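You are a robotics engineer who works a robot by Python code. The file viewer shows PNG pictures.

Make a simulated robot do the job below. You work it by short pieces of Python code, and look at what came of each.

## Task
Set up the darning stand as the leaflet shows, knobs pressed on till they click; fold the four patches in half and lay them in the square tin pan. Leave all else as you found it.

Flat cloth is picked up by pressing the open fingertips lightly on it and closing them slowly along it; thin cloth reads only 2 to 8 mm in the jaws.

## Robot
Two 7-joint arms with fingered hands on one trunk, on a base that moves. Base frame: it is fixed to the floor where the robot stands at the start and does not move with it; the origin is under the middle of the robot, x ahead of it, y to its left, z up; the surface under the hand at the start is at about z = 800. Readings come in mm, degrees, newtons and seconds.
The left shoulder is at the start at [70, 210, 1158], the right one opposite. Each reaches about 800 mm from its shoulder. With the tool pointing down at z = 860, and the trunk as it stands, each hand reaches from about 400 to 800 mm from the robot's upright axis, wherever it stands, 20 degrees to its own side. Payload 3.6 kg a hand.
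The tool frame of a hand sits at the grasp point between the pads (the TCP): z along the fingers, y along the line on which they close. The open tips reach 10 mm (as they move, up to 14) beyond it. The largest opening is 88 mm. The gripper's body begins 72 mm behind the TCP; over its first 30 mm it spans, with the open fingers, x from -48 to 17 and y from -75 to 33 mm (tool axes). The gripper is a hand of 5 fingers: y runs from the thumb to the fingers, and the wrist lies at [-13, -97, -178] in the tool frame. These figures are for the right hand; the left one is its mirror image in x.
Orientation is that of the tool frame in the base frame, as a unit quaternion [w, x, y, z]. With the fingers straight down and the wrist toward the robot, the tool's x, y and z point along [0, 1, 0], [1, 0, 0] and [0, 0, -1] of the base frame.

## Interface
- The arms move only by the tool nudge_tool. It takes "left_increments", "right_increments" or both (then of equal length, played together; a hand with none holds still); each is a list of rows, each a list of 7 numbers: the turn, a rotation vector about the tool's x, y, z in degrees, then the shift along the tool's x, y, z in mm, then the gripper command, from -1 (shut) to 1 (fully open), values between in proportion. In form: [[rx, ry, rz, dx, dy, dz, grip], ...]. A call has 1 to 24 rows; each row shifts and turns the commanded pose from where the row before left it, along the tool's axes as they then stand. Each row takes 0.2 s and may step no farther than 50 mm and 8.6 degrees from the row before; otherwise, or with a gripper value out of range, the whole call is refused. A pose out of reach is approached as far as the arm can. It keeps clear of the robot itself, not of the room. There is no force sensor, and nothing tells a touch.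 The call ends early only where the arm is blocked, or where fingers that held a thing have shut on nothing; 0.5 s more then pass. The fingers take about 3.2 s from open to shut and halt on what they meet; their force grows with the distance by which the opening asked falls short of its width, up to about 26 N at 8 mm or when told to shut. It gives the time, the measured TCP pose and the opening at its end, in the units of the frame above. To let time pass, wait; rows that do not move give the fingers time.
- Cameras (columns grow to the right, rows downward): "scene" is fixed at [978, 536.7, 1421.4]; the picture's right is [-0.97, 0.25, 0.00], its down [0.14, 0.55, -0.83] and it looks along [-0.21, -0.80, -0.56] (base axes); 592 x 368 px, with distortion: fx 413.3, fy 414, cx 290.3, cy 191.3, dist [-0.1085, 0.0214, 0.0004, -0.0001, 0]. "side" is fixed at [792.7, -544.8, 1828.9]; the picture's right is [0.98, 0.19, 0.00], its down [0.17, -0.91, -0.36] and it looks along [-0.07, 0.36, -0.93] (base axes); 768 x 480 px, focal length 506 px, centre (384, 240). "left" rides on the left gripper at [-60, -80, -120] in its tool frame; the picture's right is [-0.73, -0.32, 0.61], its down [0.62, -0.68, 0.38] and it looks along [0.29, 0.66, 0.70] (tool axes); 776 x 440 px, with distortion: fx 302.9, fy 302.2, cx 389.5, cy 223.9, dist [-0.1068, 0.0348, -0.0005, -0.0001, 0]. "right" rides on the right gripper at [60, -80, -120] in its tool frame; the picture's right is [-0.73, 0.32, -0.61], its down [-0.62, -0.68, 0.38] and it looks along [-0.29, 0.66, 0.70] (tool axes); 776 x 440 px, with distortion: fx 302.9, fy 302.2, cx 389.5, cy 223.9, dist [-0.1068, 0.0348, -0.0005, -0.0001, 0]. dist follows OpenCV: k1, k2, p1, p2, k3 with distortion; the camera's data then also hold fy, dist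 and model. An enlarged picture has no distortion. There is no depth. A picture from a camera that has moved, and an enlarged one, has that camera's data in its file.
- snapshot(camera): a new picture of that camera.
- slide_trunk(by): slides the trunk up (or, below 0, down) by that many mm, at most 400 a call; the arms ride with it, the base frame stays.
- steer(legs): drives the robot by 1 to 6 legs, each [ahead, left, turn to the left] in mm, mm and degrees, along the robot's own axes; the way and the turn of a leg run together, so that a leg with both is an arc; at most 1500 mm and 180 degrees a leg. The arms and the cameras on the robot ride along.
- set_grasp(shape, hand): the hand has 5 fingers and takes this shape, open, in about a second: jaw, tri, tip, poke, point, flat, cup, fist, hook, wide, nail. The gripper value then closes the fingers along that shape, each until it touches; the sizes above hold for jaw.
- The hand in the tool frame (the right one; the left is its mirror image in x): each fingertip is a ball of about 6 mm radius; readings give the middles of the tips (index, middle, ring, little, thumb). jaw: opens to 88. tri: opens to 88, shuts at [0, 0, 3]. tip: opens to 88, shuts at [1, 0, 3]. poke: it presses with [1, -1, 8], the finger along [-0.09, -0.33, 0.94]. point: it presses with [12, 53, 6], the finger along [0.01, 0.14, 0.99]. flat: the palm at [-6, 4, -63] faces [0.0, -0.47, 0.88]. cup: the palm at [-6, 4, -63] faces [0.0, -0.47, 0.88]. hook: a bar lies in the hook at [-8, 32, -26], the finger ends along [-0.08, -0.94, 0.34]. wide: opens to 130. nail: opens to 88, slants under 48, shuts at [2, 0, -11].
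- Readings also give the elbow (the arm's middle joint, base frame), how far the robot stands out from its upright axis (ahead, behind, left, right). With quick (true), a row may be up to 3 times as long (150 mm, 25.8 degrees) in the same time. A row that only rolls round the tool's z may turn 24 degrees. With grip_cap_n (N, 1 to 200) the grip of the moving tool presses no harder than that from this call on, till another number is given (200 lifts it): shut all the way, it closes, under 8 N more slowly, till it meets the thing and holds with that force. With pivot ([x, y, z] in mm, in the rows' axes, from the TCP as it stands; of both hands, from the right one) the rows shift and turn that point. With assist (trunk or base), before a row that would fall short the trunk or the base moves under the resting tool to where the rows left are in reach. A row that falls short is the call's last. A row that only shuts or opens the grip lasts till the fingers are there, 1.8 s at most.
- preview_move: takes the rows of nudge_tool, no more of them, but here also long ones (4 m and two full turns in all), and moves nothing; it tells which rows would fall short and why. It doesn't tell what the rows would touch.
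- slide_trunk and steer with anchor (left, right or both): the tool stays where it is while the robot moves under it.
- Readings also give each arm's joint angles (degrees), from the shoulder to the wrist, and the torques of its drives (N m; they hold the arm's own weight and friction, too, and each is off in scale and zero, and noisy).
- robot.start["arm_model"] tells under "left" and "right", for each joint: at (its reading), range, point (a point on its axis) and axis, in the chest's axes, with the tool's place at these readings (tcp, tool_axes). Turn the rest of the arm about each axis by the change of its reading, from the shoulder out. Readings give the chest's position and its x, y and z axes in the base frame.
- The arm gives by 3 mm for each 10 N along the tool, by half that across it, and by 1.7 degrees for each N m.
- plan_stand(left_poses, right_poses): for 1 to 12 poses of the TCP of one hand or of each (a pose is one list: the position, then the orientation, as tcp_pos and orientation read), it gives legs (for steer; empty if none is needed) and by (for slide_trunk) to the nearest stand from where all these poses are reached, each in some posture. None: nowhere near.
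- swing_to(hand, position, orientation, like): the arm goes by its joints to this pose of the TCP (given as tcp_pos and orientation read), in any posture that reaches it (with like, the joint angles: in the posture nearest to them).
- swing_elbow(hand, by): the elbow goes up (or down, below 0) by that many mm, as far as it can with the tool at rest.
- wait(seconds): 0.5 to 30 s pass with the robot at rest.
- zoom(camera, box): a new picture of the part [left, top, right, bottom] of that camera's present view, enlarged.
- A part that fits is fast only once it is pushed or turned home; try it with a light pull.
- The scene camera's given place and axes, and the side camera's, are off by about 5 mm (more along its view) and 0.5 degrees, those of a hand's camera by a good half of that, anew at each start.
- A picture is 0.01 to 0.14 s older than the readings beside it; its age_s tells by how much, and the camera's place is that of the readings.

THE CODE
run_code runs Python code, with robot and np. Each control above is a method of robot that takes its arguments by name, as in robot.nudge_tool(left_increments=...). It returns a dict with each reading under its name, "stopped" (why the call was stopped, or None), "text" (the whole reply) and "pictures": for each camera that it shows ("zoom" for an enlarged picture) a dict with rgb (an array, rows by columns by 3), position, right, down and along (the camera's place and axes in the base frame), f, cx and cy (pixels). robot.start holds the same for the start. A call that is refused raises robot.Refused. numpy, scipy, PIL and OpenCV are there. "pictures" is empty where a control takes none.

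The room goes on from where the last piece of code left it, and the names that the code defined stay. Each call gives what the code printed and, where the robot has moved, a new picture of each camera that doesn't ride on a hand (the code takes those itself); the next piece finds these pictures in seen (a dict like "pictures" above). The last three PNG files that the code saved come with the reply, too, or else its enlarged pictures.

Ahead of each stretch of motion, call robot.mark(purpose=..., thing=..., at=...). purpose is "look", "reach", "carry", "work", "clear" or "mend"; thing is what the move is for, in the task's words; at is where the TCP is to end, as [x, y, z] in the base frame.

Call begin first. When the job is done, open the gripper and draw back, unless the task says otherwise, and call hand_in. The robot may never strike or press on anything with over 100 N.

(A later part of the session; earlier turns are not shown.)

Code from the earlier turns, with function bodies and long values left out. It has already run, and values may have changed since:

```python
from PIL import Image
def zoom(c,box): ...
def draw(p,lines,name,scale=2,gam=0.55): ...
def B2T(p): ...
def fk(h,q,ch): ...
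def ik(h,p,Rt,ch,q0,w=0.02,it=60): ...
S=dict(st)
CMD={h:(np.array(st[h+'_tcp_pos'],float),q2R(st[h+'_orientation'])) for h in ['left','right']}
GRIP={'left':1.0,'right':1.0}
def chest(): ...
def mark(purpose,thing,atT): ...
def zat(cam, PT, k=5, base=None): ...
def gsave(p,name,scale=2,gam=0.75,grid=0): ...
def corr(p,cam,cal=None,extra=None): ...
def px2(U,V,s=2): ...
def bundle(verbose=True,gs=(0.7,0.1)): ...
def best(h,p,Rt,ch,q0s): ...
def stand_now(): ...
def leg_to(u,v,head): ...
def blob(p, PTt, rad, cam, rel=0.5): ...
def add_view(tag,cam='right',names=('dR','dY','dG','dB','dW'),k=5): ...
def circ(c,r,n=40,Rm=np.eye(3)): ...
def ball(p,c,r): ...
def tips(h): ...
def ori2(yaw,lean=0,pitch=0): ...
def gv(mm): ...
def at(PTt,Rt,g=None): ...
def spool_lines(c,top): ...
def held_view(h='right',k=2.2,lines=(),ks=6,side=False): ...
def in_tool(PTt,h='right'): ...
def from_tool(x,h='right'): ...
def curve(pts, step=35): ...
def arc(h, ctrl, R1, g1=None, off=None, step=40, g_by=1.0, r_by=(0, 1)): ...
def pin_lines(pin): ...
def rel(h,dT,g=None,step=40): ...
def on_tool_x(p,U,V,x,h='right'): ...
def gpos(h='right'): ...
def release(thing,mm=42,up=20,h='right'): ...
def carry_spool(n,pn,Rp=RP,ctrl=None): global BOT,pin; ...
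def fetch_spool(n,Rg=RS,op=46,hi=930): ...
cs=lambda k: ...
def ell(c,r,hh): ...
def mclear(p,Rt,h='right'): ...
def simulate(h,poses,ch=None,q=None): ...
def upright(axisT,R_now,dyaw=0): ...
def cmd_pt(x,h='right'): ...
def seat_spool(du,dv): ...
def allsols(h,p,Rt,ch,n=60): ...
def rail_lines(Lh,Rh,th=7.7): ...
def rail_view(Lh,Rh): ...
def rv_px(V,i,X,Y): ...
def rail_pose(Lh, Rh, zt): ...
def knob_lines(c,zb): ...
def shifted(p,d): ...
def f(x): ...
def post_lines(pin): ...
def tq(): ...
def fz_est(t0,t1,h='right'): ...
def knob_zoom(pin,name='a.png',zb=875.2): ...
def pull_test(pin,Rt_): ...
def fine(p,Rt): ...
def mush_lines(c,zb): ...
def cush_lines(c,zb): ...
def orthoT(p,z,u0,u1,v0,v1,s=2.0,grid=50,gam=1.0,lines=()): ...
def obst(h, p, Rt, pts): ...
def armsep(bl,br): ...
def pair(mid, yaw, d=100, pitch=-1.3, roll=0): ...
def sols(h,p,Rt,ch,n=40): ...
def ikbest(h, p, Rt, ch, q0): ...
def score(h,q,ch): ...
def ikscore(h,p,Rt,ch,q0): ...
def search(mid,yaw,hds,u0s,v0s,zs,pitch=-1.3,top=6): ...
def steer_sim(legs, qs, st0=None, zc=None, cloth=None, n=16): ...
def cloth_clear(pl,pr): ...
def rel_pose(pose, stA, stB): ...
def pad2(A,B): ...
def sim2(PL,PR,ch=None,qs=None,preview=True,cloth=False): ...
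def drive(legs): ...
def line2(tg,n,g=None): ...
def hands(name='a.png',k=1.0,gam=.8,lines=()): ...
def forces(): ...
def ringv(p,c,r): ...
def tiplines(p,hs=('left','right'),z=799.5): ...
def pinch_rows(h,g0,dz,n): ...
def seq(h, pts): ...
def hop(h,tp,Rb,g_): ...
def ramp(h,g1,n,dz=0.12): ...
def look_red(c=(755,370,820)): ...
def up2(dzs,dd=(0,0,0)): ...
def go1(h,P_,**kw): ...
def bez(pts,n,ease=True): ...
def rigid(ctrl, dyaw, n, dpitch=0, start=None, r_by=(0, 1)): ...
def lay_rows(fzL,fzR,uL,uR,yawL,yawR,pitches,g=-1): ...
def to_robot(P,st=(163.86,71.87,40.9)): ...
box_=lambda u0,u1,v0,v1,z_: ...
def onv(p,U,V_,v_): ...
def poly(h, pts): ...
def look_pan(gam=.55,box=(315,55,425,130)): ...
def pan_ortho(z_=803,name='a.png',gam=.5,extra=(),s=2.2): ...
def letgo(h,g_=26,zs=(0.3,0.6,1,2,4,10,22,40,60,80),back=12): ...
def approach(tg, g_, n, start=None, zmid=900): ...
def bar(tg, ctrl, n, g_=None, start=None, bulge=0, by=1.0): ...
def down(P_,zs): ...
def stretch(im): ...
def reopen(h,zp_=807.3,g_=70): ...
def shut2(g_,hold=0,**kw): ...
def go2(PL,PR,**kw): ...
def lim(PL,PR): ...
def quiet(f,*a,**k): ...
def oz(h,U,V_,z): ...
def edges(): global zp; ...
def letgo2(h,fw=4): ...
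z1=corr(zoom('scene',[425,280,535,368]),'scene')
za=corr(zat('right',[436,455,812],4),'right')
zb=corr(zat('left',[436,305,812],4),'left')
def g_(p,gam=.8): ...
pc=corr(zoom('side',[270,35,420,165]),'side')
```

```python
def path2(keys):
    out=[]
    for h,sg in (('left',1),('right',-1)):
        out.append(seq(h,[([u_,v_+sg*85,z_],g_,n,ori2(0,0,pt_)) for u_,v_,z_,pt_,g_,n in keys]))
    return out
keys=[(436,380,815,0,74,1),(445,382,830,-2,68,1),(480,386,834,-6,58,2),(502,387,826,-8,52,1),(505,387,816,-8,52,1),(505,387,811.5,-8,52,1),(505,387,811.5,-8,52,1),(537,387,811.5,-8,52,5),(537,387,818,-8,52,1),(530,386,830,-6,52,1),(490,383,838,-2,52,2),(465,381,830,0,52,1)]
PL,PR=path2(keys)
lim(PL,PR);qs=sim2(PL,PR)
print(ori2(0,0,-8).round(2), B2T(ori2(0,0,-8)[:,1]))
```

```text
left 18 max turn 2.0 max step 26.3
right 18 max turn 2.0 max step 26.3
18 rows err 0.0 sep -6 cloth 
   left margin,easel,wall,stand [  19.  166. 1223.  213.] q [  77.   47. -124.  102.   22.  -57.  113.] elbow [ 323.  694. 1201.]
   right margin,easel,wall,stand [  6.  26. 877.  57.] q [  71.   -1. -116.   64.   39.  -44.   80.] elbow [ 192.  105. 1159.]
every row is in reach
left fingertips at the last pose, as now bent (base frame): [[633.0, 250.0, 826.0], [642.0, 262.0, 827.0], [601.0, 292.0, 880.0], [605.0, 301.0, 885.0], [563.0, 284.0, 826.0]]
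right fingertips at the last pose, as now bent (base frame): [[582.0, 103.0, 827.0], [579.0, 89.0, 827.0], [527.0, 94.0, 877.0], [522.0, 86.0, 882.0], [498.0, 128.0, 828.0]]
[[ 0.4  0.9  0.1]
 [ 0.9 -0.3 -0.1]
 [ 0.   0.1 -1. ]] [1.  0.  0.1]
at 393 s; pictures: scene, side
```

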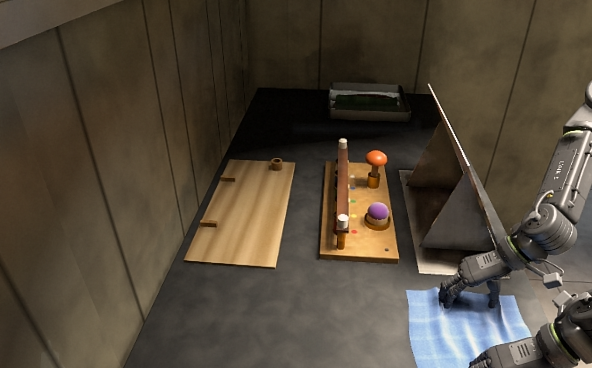

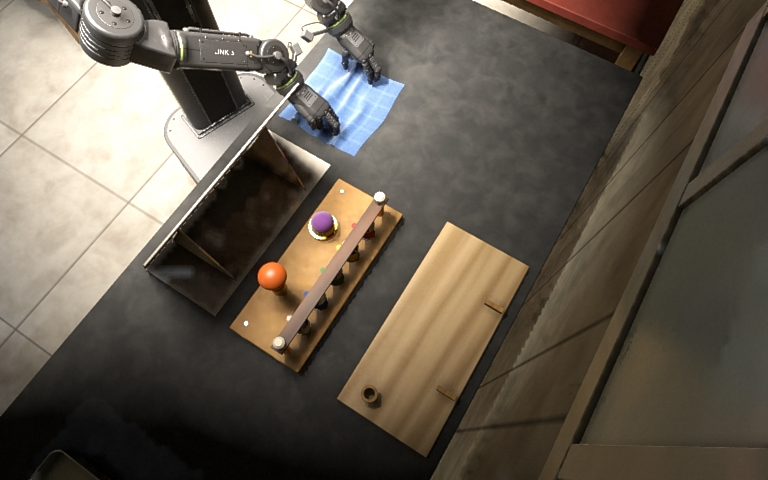

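```python
keys=[(436,380,815,0,74,1),(445,382,830,2,68,1),(480,387,834,6,58,2),(502,388,826,8,52,1),(505,388,816,8,52,1),(505,388,811.5,8,52,1),(505,388,811.5,8,52,1),(537,388,811.5,8,52,5),(537,388,818,8,52,1),(530,387,830,6,52,1),(490,384,838,2,52,2),(465,381,830,0,52,1)]
PL,PR=path2(keys)
lim(PL,PR);(qs,txt)=quiet(sim2,PL,PR);print(txt[:420]);print(B2T(ori2(0,0,8)[:,1]).round(2))
ch=chest();q_=np.array(S['right_joint angles'],float);cl=[]
for x in PR:
    q_,e=ik('right',x[0],x[1],ch,q_);cl.append(round(obst('right',x[0],x[1],fk('right',q_,ch)[2])[0]))
print(cl)
if 'every row is in reach' in txt and min(cl)>15:
    mark('mend','blue patch',[465,381,830])
    r=go2(PL,PR,grip_cap_n=10)
    hands('a.png',k=1,gam=1.1)
    pc=corr(zoom('side',[270,35,430,175]),'side')
    Image.fromarray(orthoT(pc,801,310,610,230,530,s=3,grid=20,gam=1.3)).save('c.png')
```

```text
left 18 max turn 2.0 max step 26.4
right 18 max turn 2.0 max step 26.4
18 rows err 0.111 sep -6 cloth 
   left margin,easel,wall,stand [  21.  166. 1223.  201.] q [  77.   47. -124.  102.   22.  -57.  113.] elbow [ 323.  694. 1201.]
   right margin,easel,wall,stand [  1.  20. 878.  54.] q [  63.    2. -101.   64.   32.  -49.   69.] elbow [ 173.   98. 1124.]
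right hand would fall short: row 9, 10, 11, 12, 13 (row 9: the arm is stretched; short by 5.0 mm and 0.0 degrees; another posture o
[ 1.   0.  -0.1]
[31, 33, 34, 33, 29, 27, 27, 27, 26, 24, 23, 22, 20, 21, 24, 28, 30, 31]
at 393 s; pictures: scene, side
```

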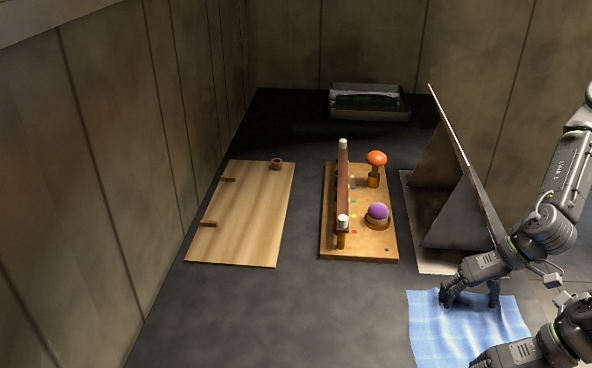

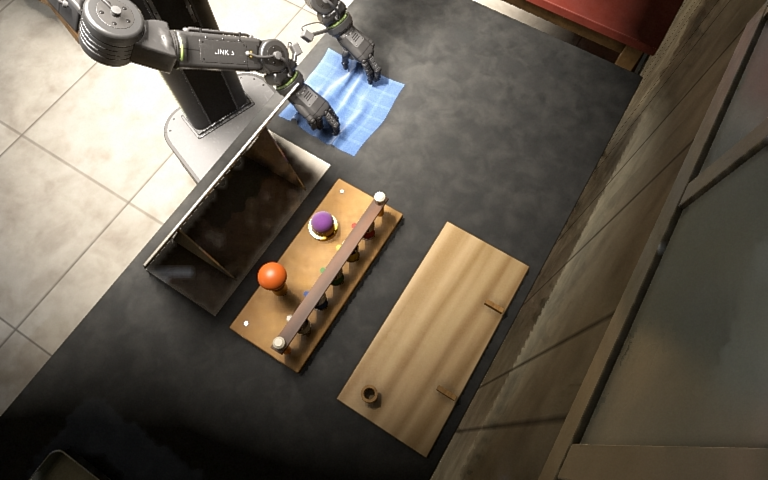

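```python
def keys_(u0,dr,v_):
    return [([436,v_,815],74,1,ori2(0,0,0)),([428,v_,829],68,1,ori2(0,0,-2)),([398,v_,833],58,2,ori2(0,0,-6)),([u0+2,v_,826],52,1,ori2(0,0,-8)),([u0,v_,816],52,1,ori2(0,0,-8)),([u0,v_,811],52,1,ori2(0,0,-8)),([u0,v_,811],52,1,ori2(0,0,-8)),
            ([u0-dr,v_,811],52,5,ori2(0,0,-8)),([u0-dr,v_,818],52,1,ori2(0,0,-8)),([u0-dr+8,v_,829],52,1,ori2(0,0,-6)),([400,v_,834],52,2,ori2(0,0,-2)),([415,v_,828],52,1,ori2(0,0,0))]
PL=seq('left',keys_(376,20,465));PR=seq('right',keys_(383,29,295))
lim(PL,PR);(qs,txt)=quiet(sim2,PL,PR);print(txt[:420])
if 'every row is in reach' in txt:
    mark('mend','blue patch',[415,380,828])
    r=go2(PL,PR,grip_cap_n=10)
    hands('a.png',k=1,gam=1.1)
    pc=corr(zoom('side',[260,25,420,165]),'side')
    Image.fromarray(orthoT(pc,801,280,580,230,530,s=3,grid=20,gam=1.3)).save('c.png')
```

```text
left 18 max turn 2.0 max step 21.2
right 18 max turn 2.0 max step 19.2
18 rows err 0.0 sep -6 cloth 
   left margin,easel,wall,stand [   1.  168. 1223.  258.] q [  55.   54. -100.  111.   14.  -68.  104.] elbow [ 282.  731. 1148.]
   right margin,easel,wall,stand [ 19.  31. 832.  82.] q [  71.    5. -116.   79.   30.  -51.   89.] elbow [ 182.   73. 1158.]
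every row is in reach
left fingertips at the last pose, as now bent (base frame): [[586.0, 267.0, 824.0], [595.0, 278.0, 825.0], [555
left t 397.6 tcpT [414.4 464.3 828.6] err [-0.6 -0.7  0.6] rot [-0.  -0.  -0.1] gap 53.3 q [  71.   51. -121.  112.   16.  -66.  116.] elbT [ 309.4  709.1 1186. ]
right t 397.6 tcpT [414.8 295.5 828.7] err [-0.2  0.5  0.7] rot [0.1 0.1 0.1] gap 52.2 q [  69.    7. -112.   80.   29.  -53.   86.] elbT [ 175.2   65.5 1146. ]
at 398 s; pictures: scene, side, a.png, c.png
```

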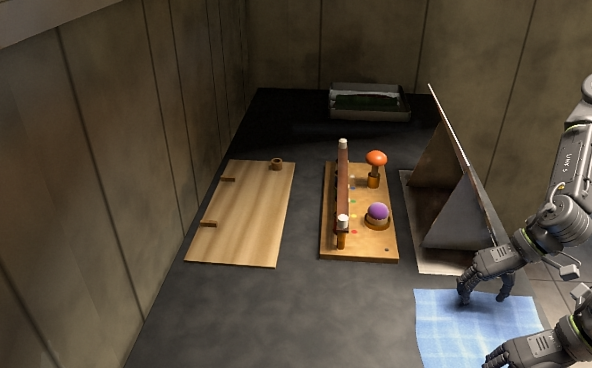

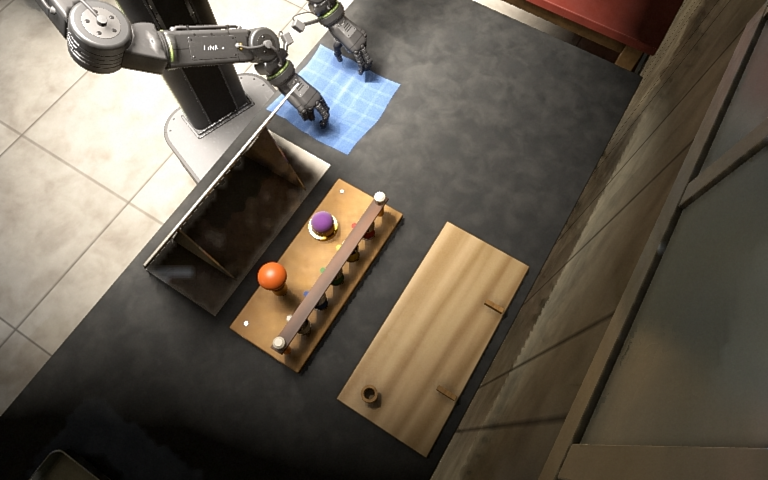

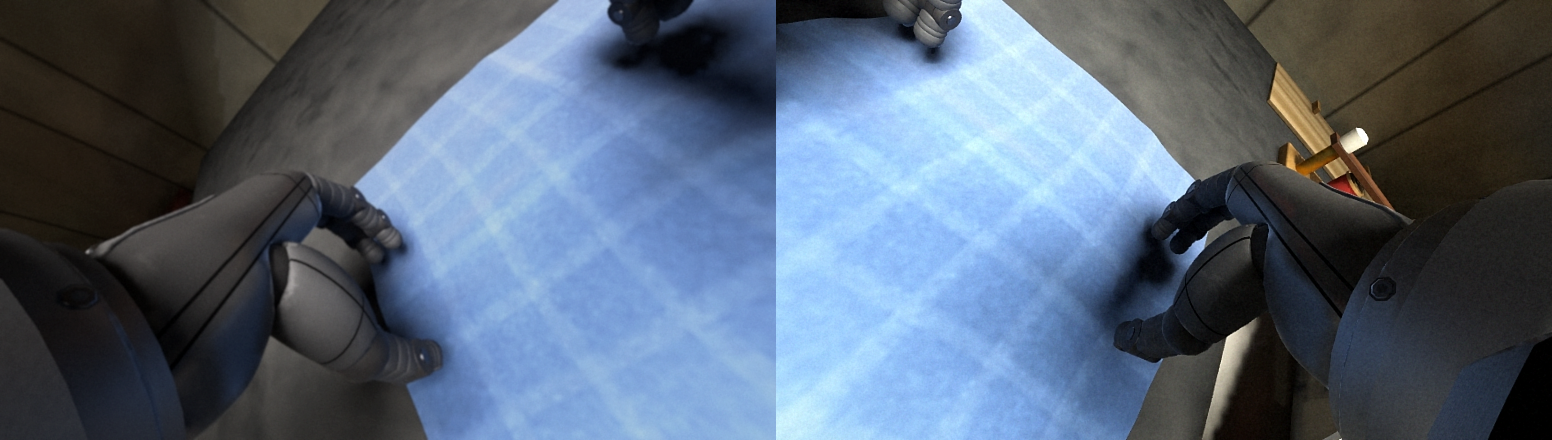

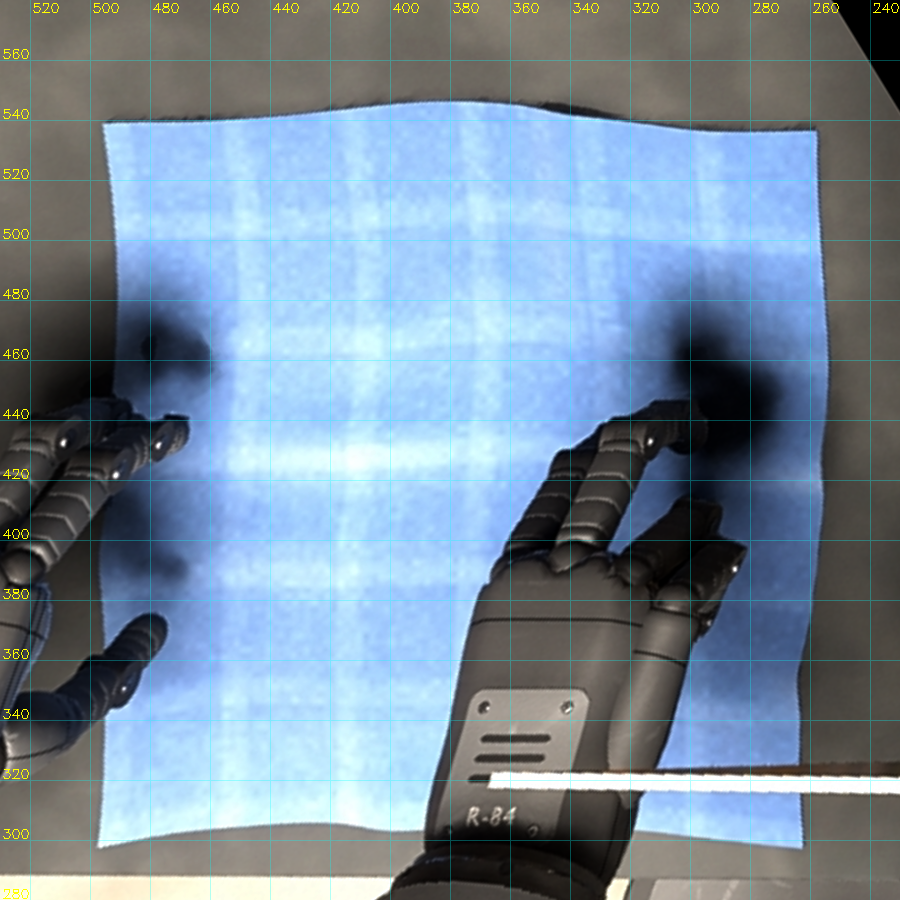

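```python
PL=seq('left',[([416,463,818],52,1),([416,463,811],52,1),([416,463,806.8],52,1)])
PR=seq('right',[([415,293,818],52,1),([415,293,811],52,1),([415,293,807.3],52,1)])
mark('reach','blue patch',[415.5,378,807])
r=go2(PL,PR,grip_cap_n=10)
mark('work','blue patch',[415.5,378,807])
r=shut2(24,grip_cap_n=10)
for h in CMD: print(h,B2T(CMD[h][0]).round(1),GRIP[h])
hands('a.png',k=1,gam=1.1)
pc=corr(zoom('side',[260,25,420,165]),'side')
Image.fromarray(orthoT(pc,801,280,580,230,530,s=3,grid=20,gam=1.3)).save('c.png')
z1=corr(zoom('scene',[435,280,545,368]),'scene');draw(z1,[],'b.png',scale=1.6,gam=1.0)
```

```text
left t 398.7 tcpT [416.1 462.7 810. ] err [ 0.1 -0.3  3.2] rot [ 0.  -0.2 -0.1] gap 53.3 q [  68.   49. -120.  108.   14.  -64.  117.] elbT [ 309.   701.5 1174. ]
right t 398.7 tcpT [415.4 293.1 810.2] err [0.4 0.1 2.9] rot [ 0.  -0.2  0. ] gap 51.8 q [  66.    6. -112.   77.   27.  -51.   86.] elbT [ 171.4   72.6 1134. ]
left t 400.3 tcpT [414.7 462.4 808.6] err [-1.3 -0.6  1.8] rot [-0.   0.2 -0.1] gap 21.2 q [  68.   49. -120.  108.   14.  -64.  117.] elbT [ 309.   701.5 1174. ]
right t 400.3 tcpT [416.3 293.1 809.6] err [1.3 0.1 2.3] rot [ 0.1 -0.2  0. ] gap 19.4 q [  66.    6. -112.   76.   27.  -51.   86.] elbT [ 171.4   72.6 1134. ]
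left [416.  463.  806.8] -0.4545454545454546
right [415.  293.  807.3] -0.4545454545454546
at 401 s; pictures: scene, side, a.png, c.png, b.png
```

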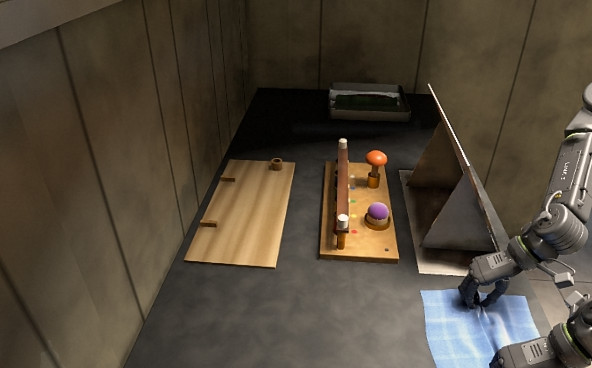

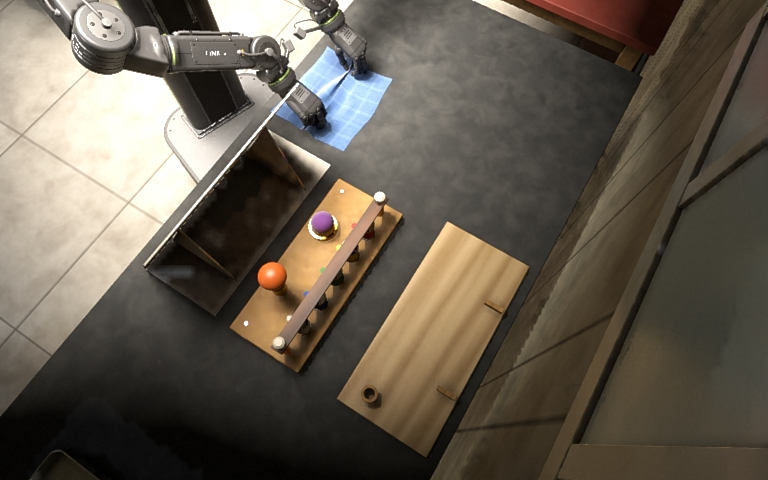

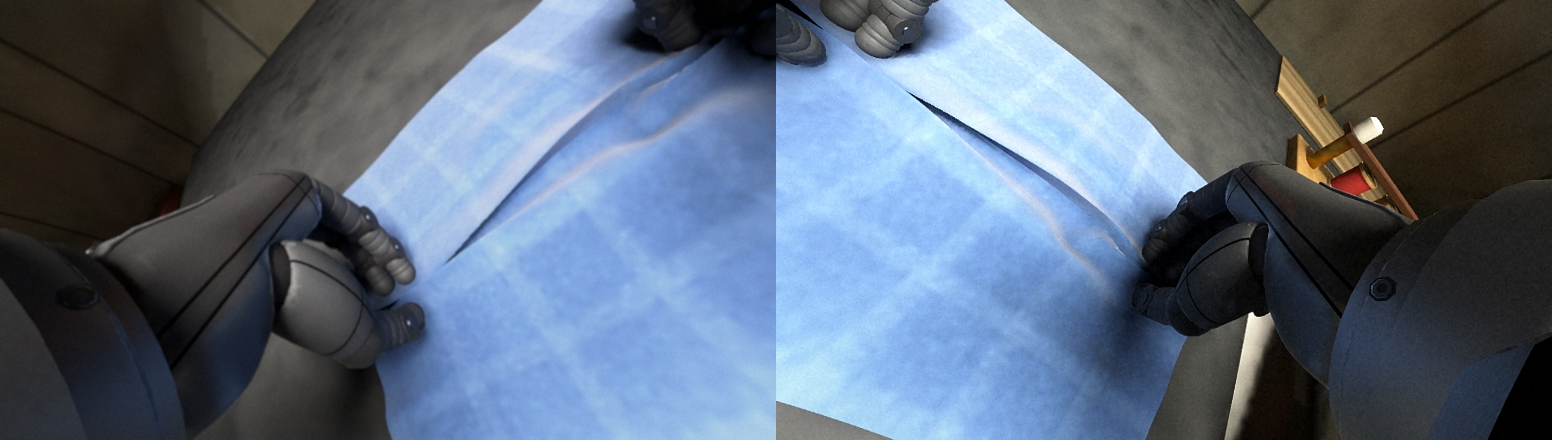

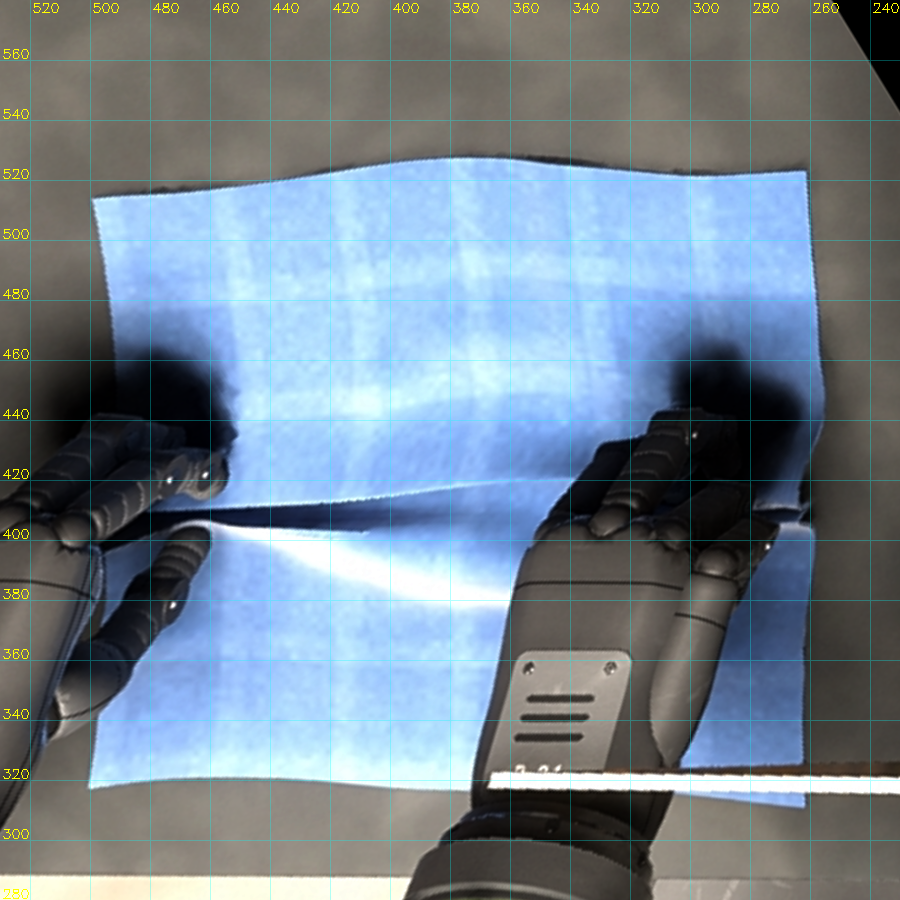

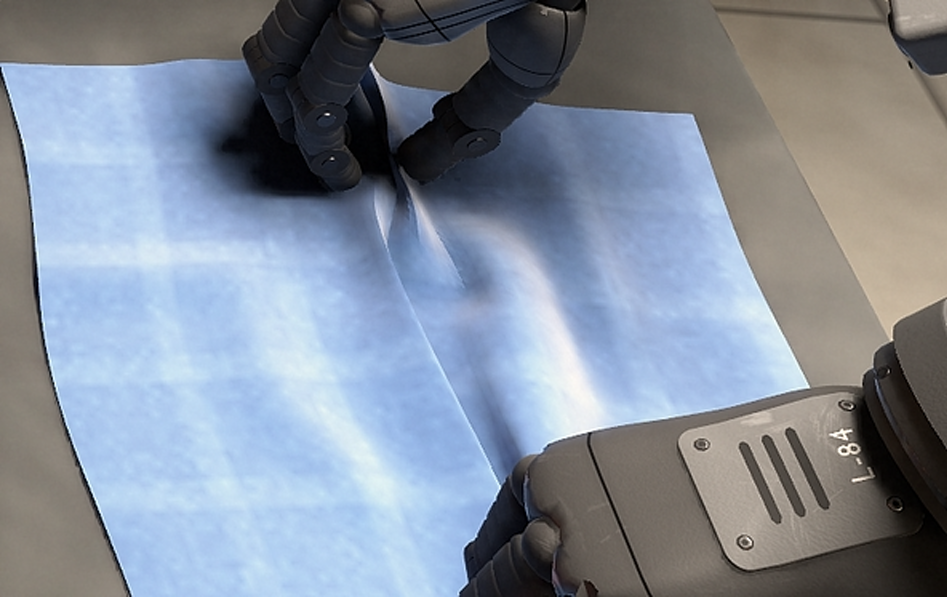

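```python
za=corr(zat('right',[415,455,812],4),'right');zb=corr(zat('left',[415,303,812],4),'left')
zc=corr(zat('left',[412,450,808],3.5),'left');zd=corr(zat('right',[412,305,808],3.5),'right')
Image.fromarray(np.vstack([np.hstack([g_(za,1.0)[:440,:776],g_(zb,.6)[:440,:776]]),np.hstack([g_(zc,1.0)[:440,:776],g_(zd,.6)[:440,:776]])])).save('a.png')
z1=corr(zoom('scene',[455,282,505,325]),'scene');draw(z1,[],'b.png',scale=1.6,gam=.6)
pc=corr(zoom('side',[320,45,385,105]),'side');draw(pc,[],'c.png',scale=1.5,gam=.7)
```

```text
at 401 s; pictures: a.png, b.png, c.png
```

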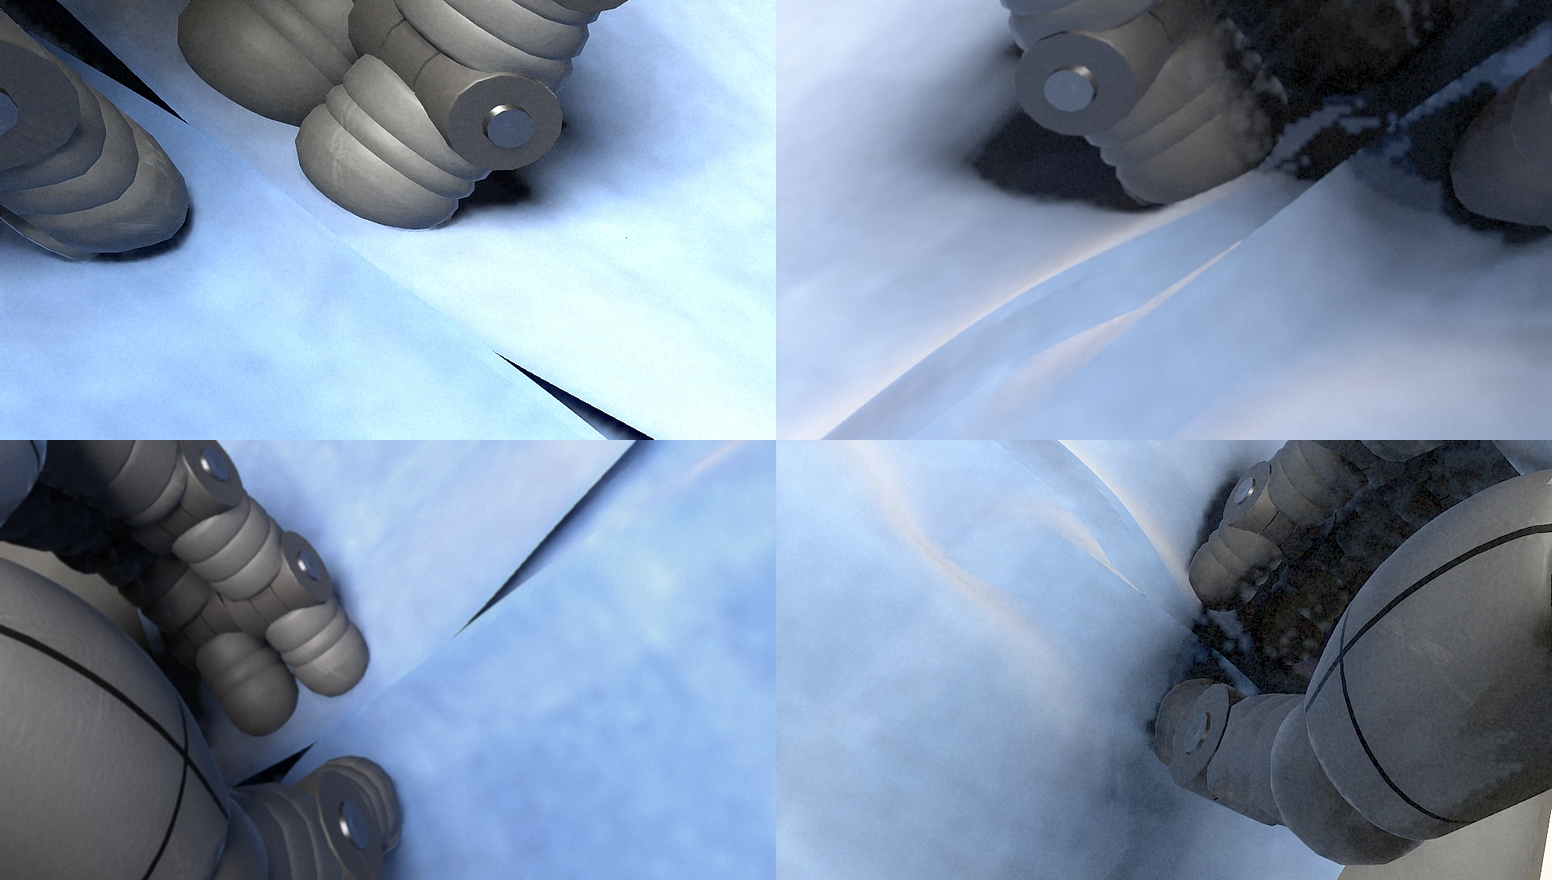

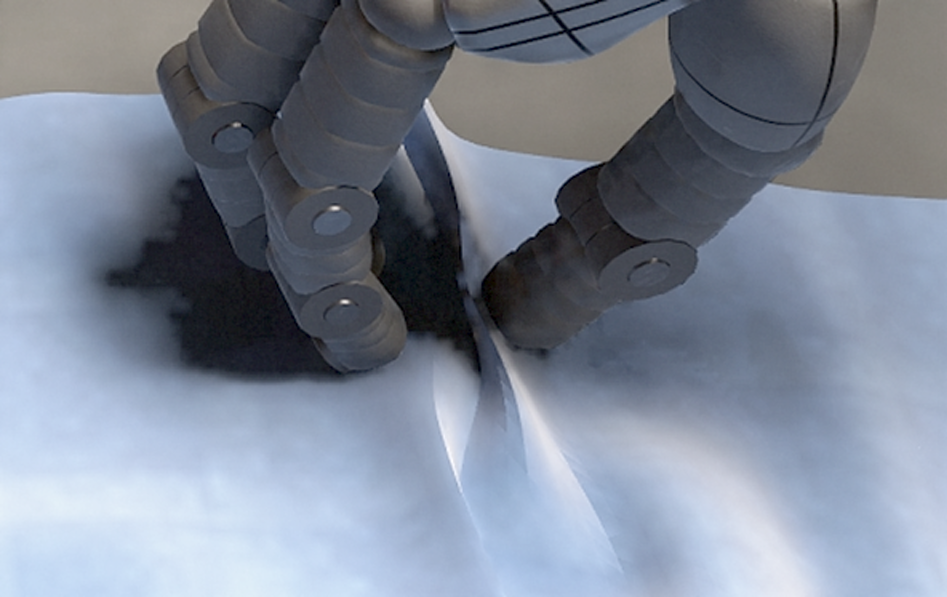

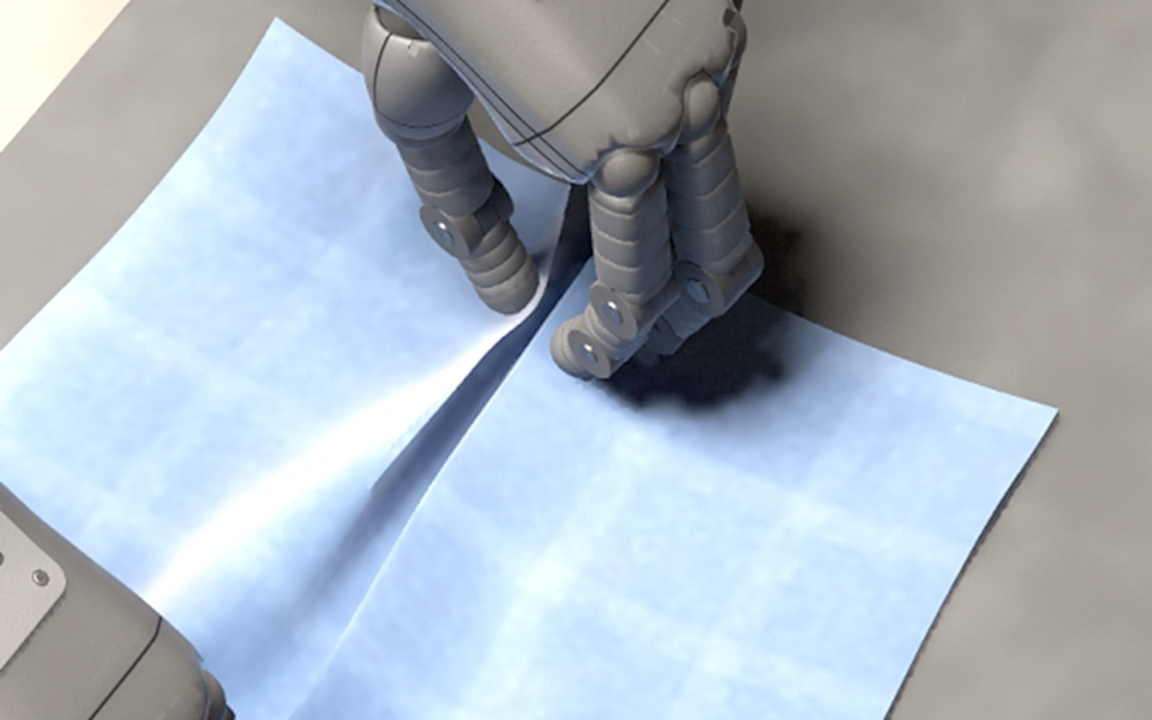

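```python
mark('mend','blue patch',[415.5,378,807])
r=shut2(72,hold=1,grip_cap_n=10)
for h in CMD: print(h,B2T(CMD[h][0]).round(1),GRIP[h])
hands('a.png',k=1,gam=1.1)
pc=corr(zoom('side',[260,25,420,165]),'side')
Image.fromarray(orthoT(pc,801,280,580,230,530,s=3,grid=20,gam=1.3)).save('c.png')
```

```text
left t 402.4 tcpT [415.8 462.2 809.2] err [-0.2 -0.8  2.4] rot [-0.1 -0.5 -0.2] gap 73.1 q [  68.   49. -120.  108.   13.  -64.  117.] elbT [ 309.4  700.5 1173. ]
right t 402.4 tcpT [415.  293.1 810. ] err [-0.   0.1  2.7] rot [ 0.2 -0.4  0. ] gap 77.0 q [  66.    6. -112.   77.   26.  -51.   86.] elbT [ 170.5   72.2 1133. ]
left [416.  463.  806.8] 0.6363636363636365
right [415.  293.  807.3] 0.6363636363636365
at 403 s; pictures: scene, side, a.png, c.png
```

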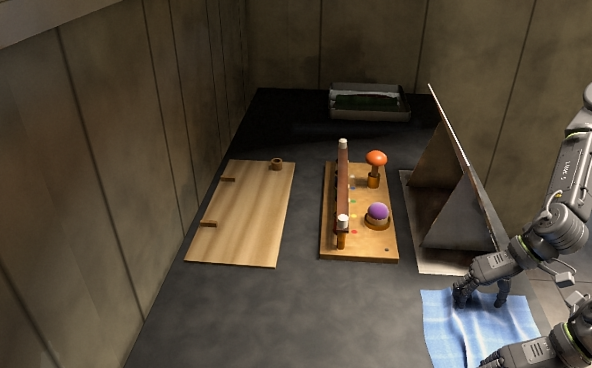

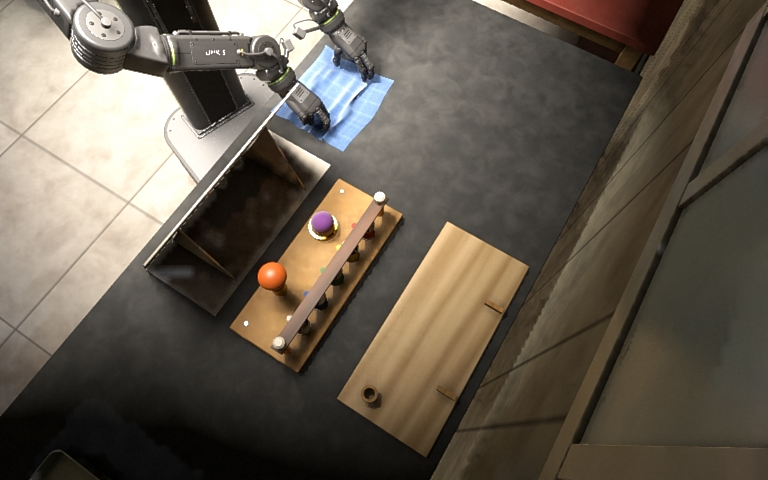

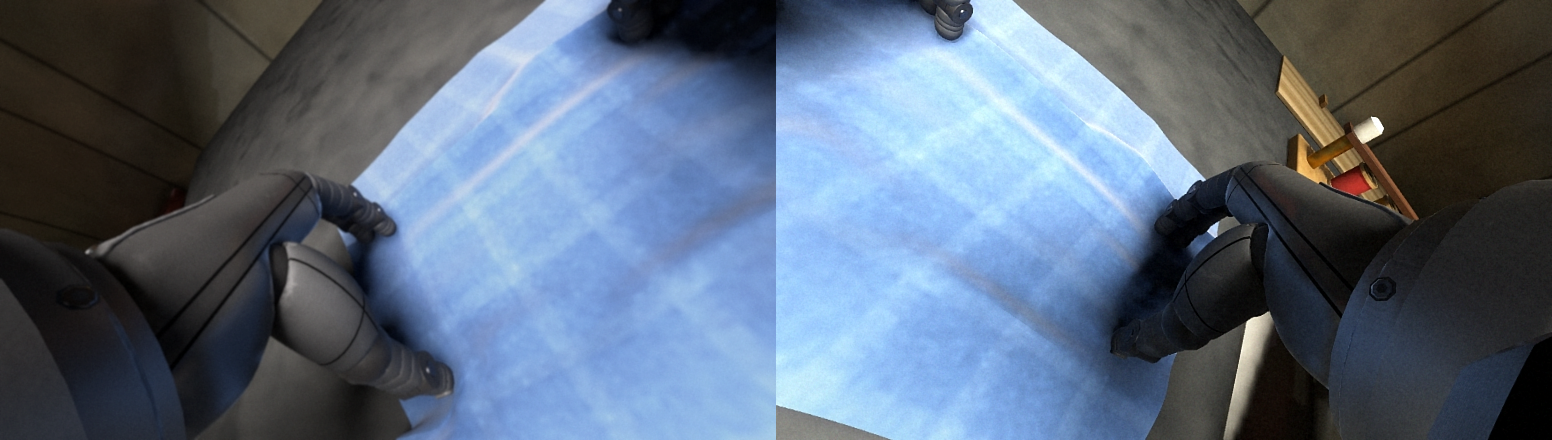

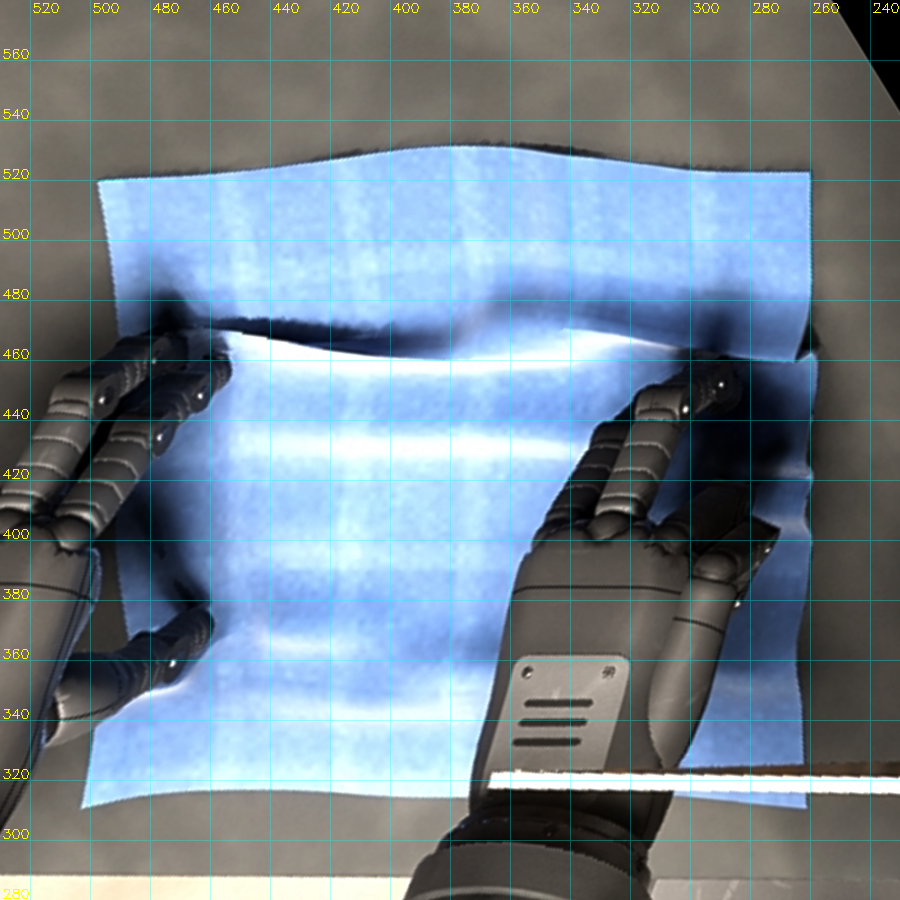

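```python
def keys_(u00,u0,dr,v_,v2):
    return [([u00,v_,816],72,1,ori2(0,0,0)),([u00+6,v_+1,833],72,1,ori2(0,0,2)),([u0-12,v2,838],72,2,ori2(0,0,5)),([u0-1,v2,826],72,1,ori2(0,0,6)),([u0,v2,816],72,1,ori2(0,0,6)),([u0,v2,811.3],72,1,ori2(0,0,6)),([u0,v2,811.3],72,1,ori2(0,0,6)),
            ([u0+dr,v2,811.3],72,6,ori2(0,0,6)),([u0+dr,v2,818],72,1,ori2(0,0,6)),([u0+dr-10,v2,829],72,1,ori2(0,0,4)),([462,v_+1,833],72,2,ori2(0,0,1)),([445,v_,827],72,1,ori2(0,0,0))]
PL=seq('left',keys_(416,464,39,463,467));PR=seq('right',keys_(415,466,36,293,297))
lim(PL,PR);(qs,txt)=quiet(sim2,PL,PR);print(txt[:520])
if 'every row is in reach' in txt:
    mark('mend','blue patch',[445,378,827])
    r=go2(PL,PR,grip_cap_n=10)
    hands('a.png',k=1,gam=1.1)
    pc=corr(zoom('side',[260,25,420,165]),'side')
    Image.fromarray(orthoT(pc,801,290,590,230,530,s=3,grid=20,gam=1.3)).save('c.png')
```

```text
left 19 max turn 2.0 max step 18.1
right 19 max turn 2.0 max step 18.1
19 rows err 0.0 sep -6 cloth 
   left margin,easel,wall,stand [  17.  164. 1221.  212.] q [  72.   49. -119.  105.   19.  -61.  112.] elbow [ 313.  702. 1187.]
   right margin,easel,wall,stand [  9.  22. 860.  55.] q [  70.    2. -114.   70.   35.  -47.   83.] elbow [ 184.   89. 1153.]
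every row is in reach
left fingertips at the last pose, as now bent (base frame): [[616.0, 253.0, 824.0], [628.0, 264.0, 824.0], [582.0, 296.0, 874.0], [585.0, 306.0, 879.0], [540.0, 290.0, 824.0]]
right fingertips at the last pose, 
STOPPED: stopped in row 4 (left hand): the held thing left the tool; the commanded pose is now the measured one
left t 404.1 tcpT [438.  465.5 835.5] err [-7.   2.5  8.5] rot [-0.   3.6 -0.2] gap 69.5 q [  75.   51. -120.  108.   24.  -60.  109.] elbT [ 313.2  707.3 1199. ]
right t 404.1 tcpT [439.1 295.2 836. ] err [-5.9  2.2  9. ] rot [0.2 3.6 0. ] gap 72.0 q [  71.    4. -111.   73.   39.  -50.   78.] elbT [ 184.    81.7 1156. ]
at 404 s; pictures: scene, side, a.png, c.png
```

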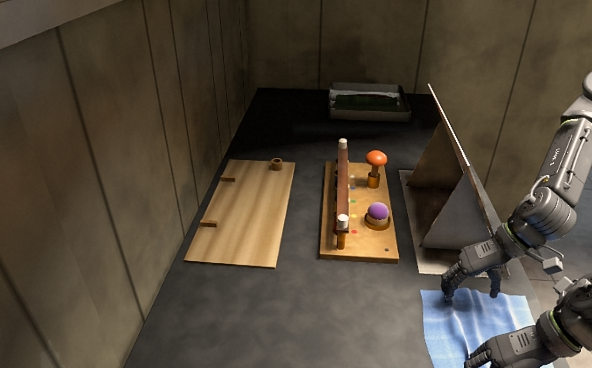

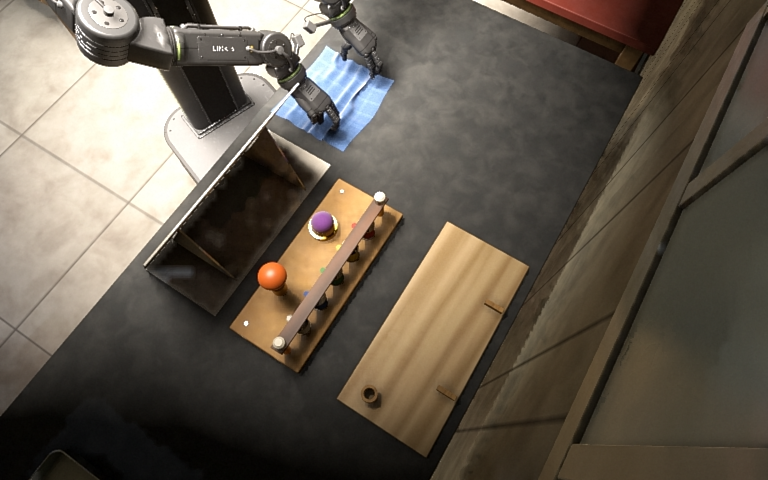

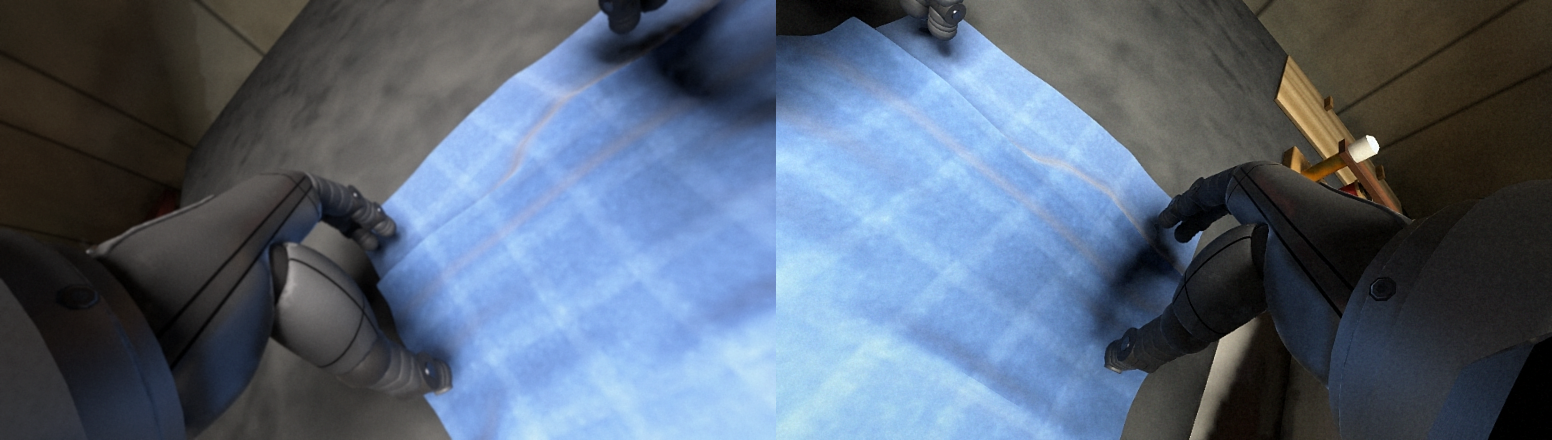

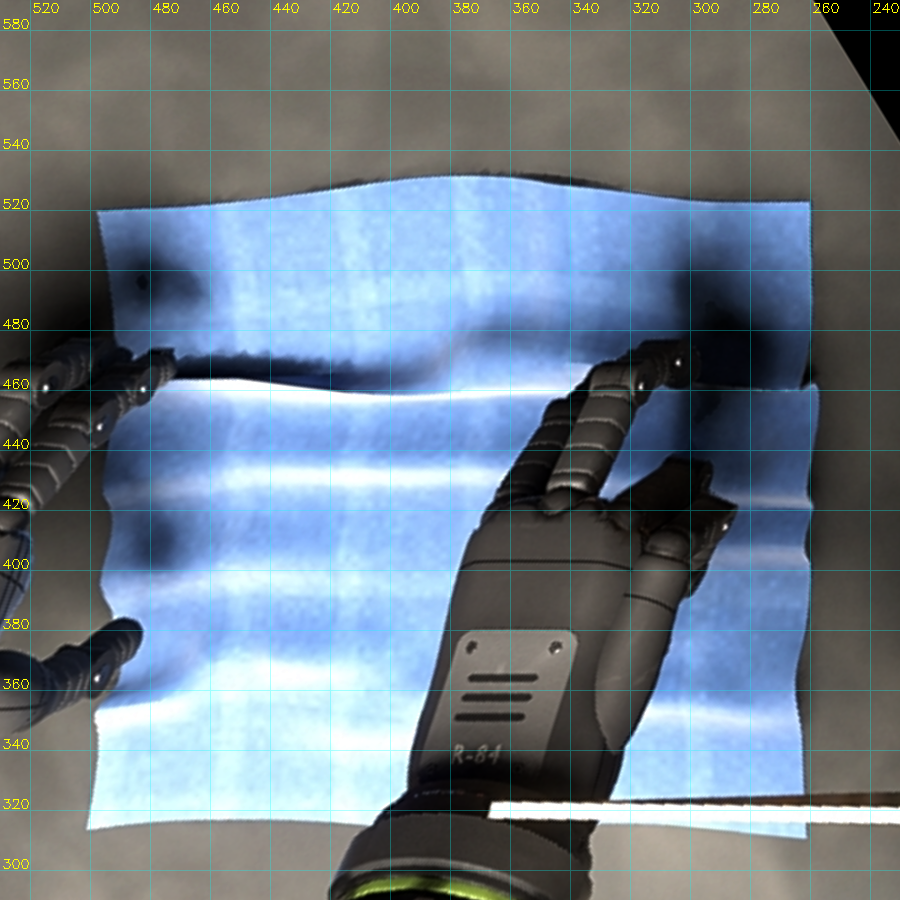

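```python
GRIP['left']=GRIP['right']=gv(72)
PL=seq('left',keys_(416,464,39,463,467)[2:]);PR=seq('right',keys_(415,466,36,293,297)[2:])
PL,PR=PL[1:],PR[1:]
lim(PL,PR);(qs,txt)=quiet(sim2,PL,PR);print(txt[:420])
if 'every row is in reach' in txt:
    mark('mend','blue patch',[445,378,827])
    r=go2(PL,PR,grip_cap_n=10)
    hands('a.png',k=1,gam=1.1)
    pc=corr(zoom('side',[260,25,420,165]),'side')
    Image.fromarray(orthoT(pc,801,290,590,230,530,s=3,grid=20,gam=1.3)).save('c.png')
```

```text
left 16 max turn 2.0 max step 18.1
right 16 max turn 2.0 max step 18.1
16 rows err 0.0 sep -6 cloth 
   left margin,easel,wall,stand [  20.  164. 1221.  212.] q [  73.   49. -120.  106.   19.  -61.  113.] elbow [ 317.  702. 1188.]
   right margin,easel,wall,stand [ 10.  22. 875.  55.] q [  70.    3. -114.   71.   34.  -47.   83.] elbow [ 187.   87. 1154.]
every row is in reach
left fingertips at the last pose, as now bent (base frame): [[617.0, 254.0, 825.0], [622.0, 267.0, 825.0], [583
left t 407.9 tcpT [444.9 462.6 827.9] err [-0.1 -0.4  0.9] rot [ 0.  -0.  -0.1] gap 70.2 q [  72.   50. -119.  106.   19.  -61.  112.] elbT [ 312.8  702.9 1188. ]
right t 407.9 tcpT [444.5 293.  827.2] err [-0.5  0.   0.2] rot [-0.1 -0.1  0. ] gap 72.7 q [ 59.   6. -96.  72.  26. -54.  70.] elbT [ 157.2   79.  1106. ]
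at 408 s; pictures: scene, side, a.png, c.png
```

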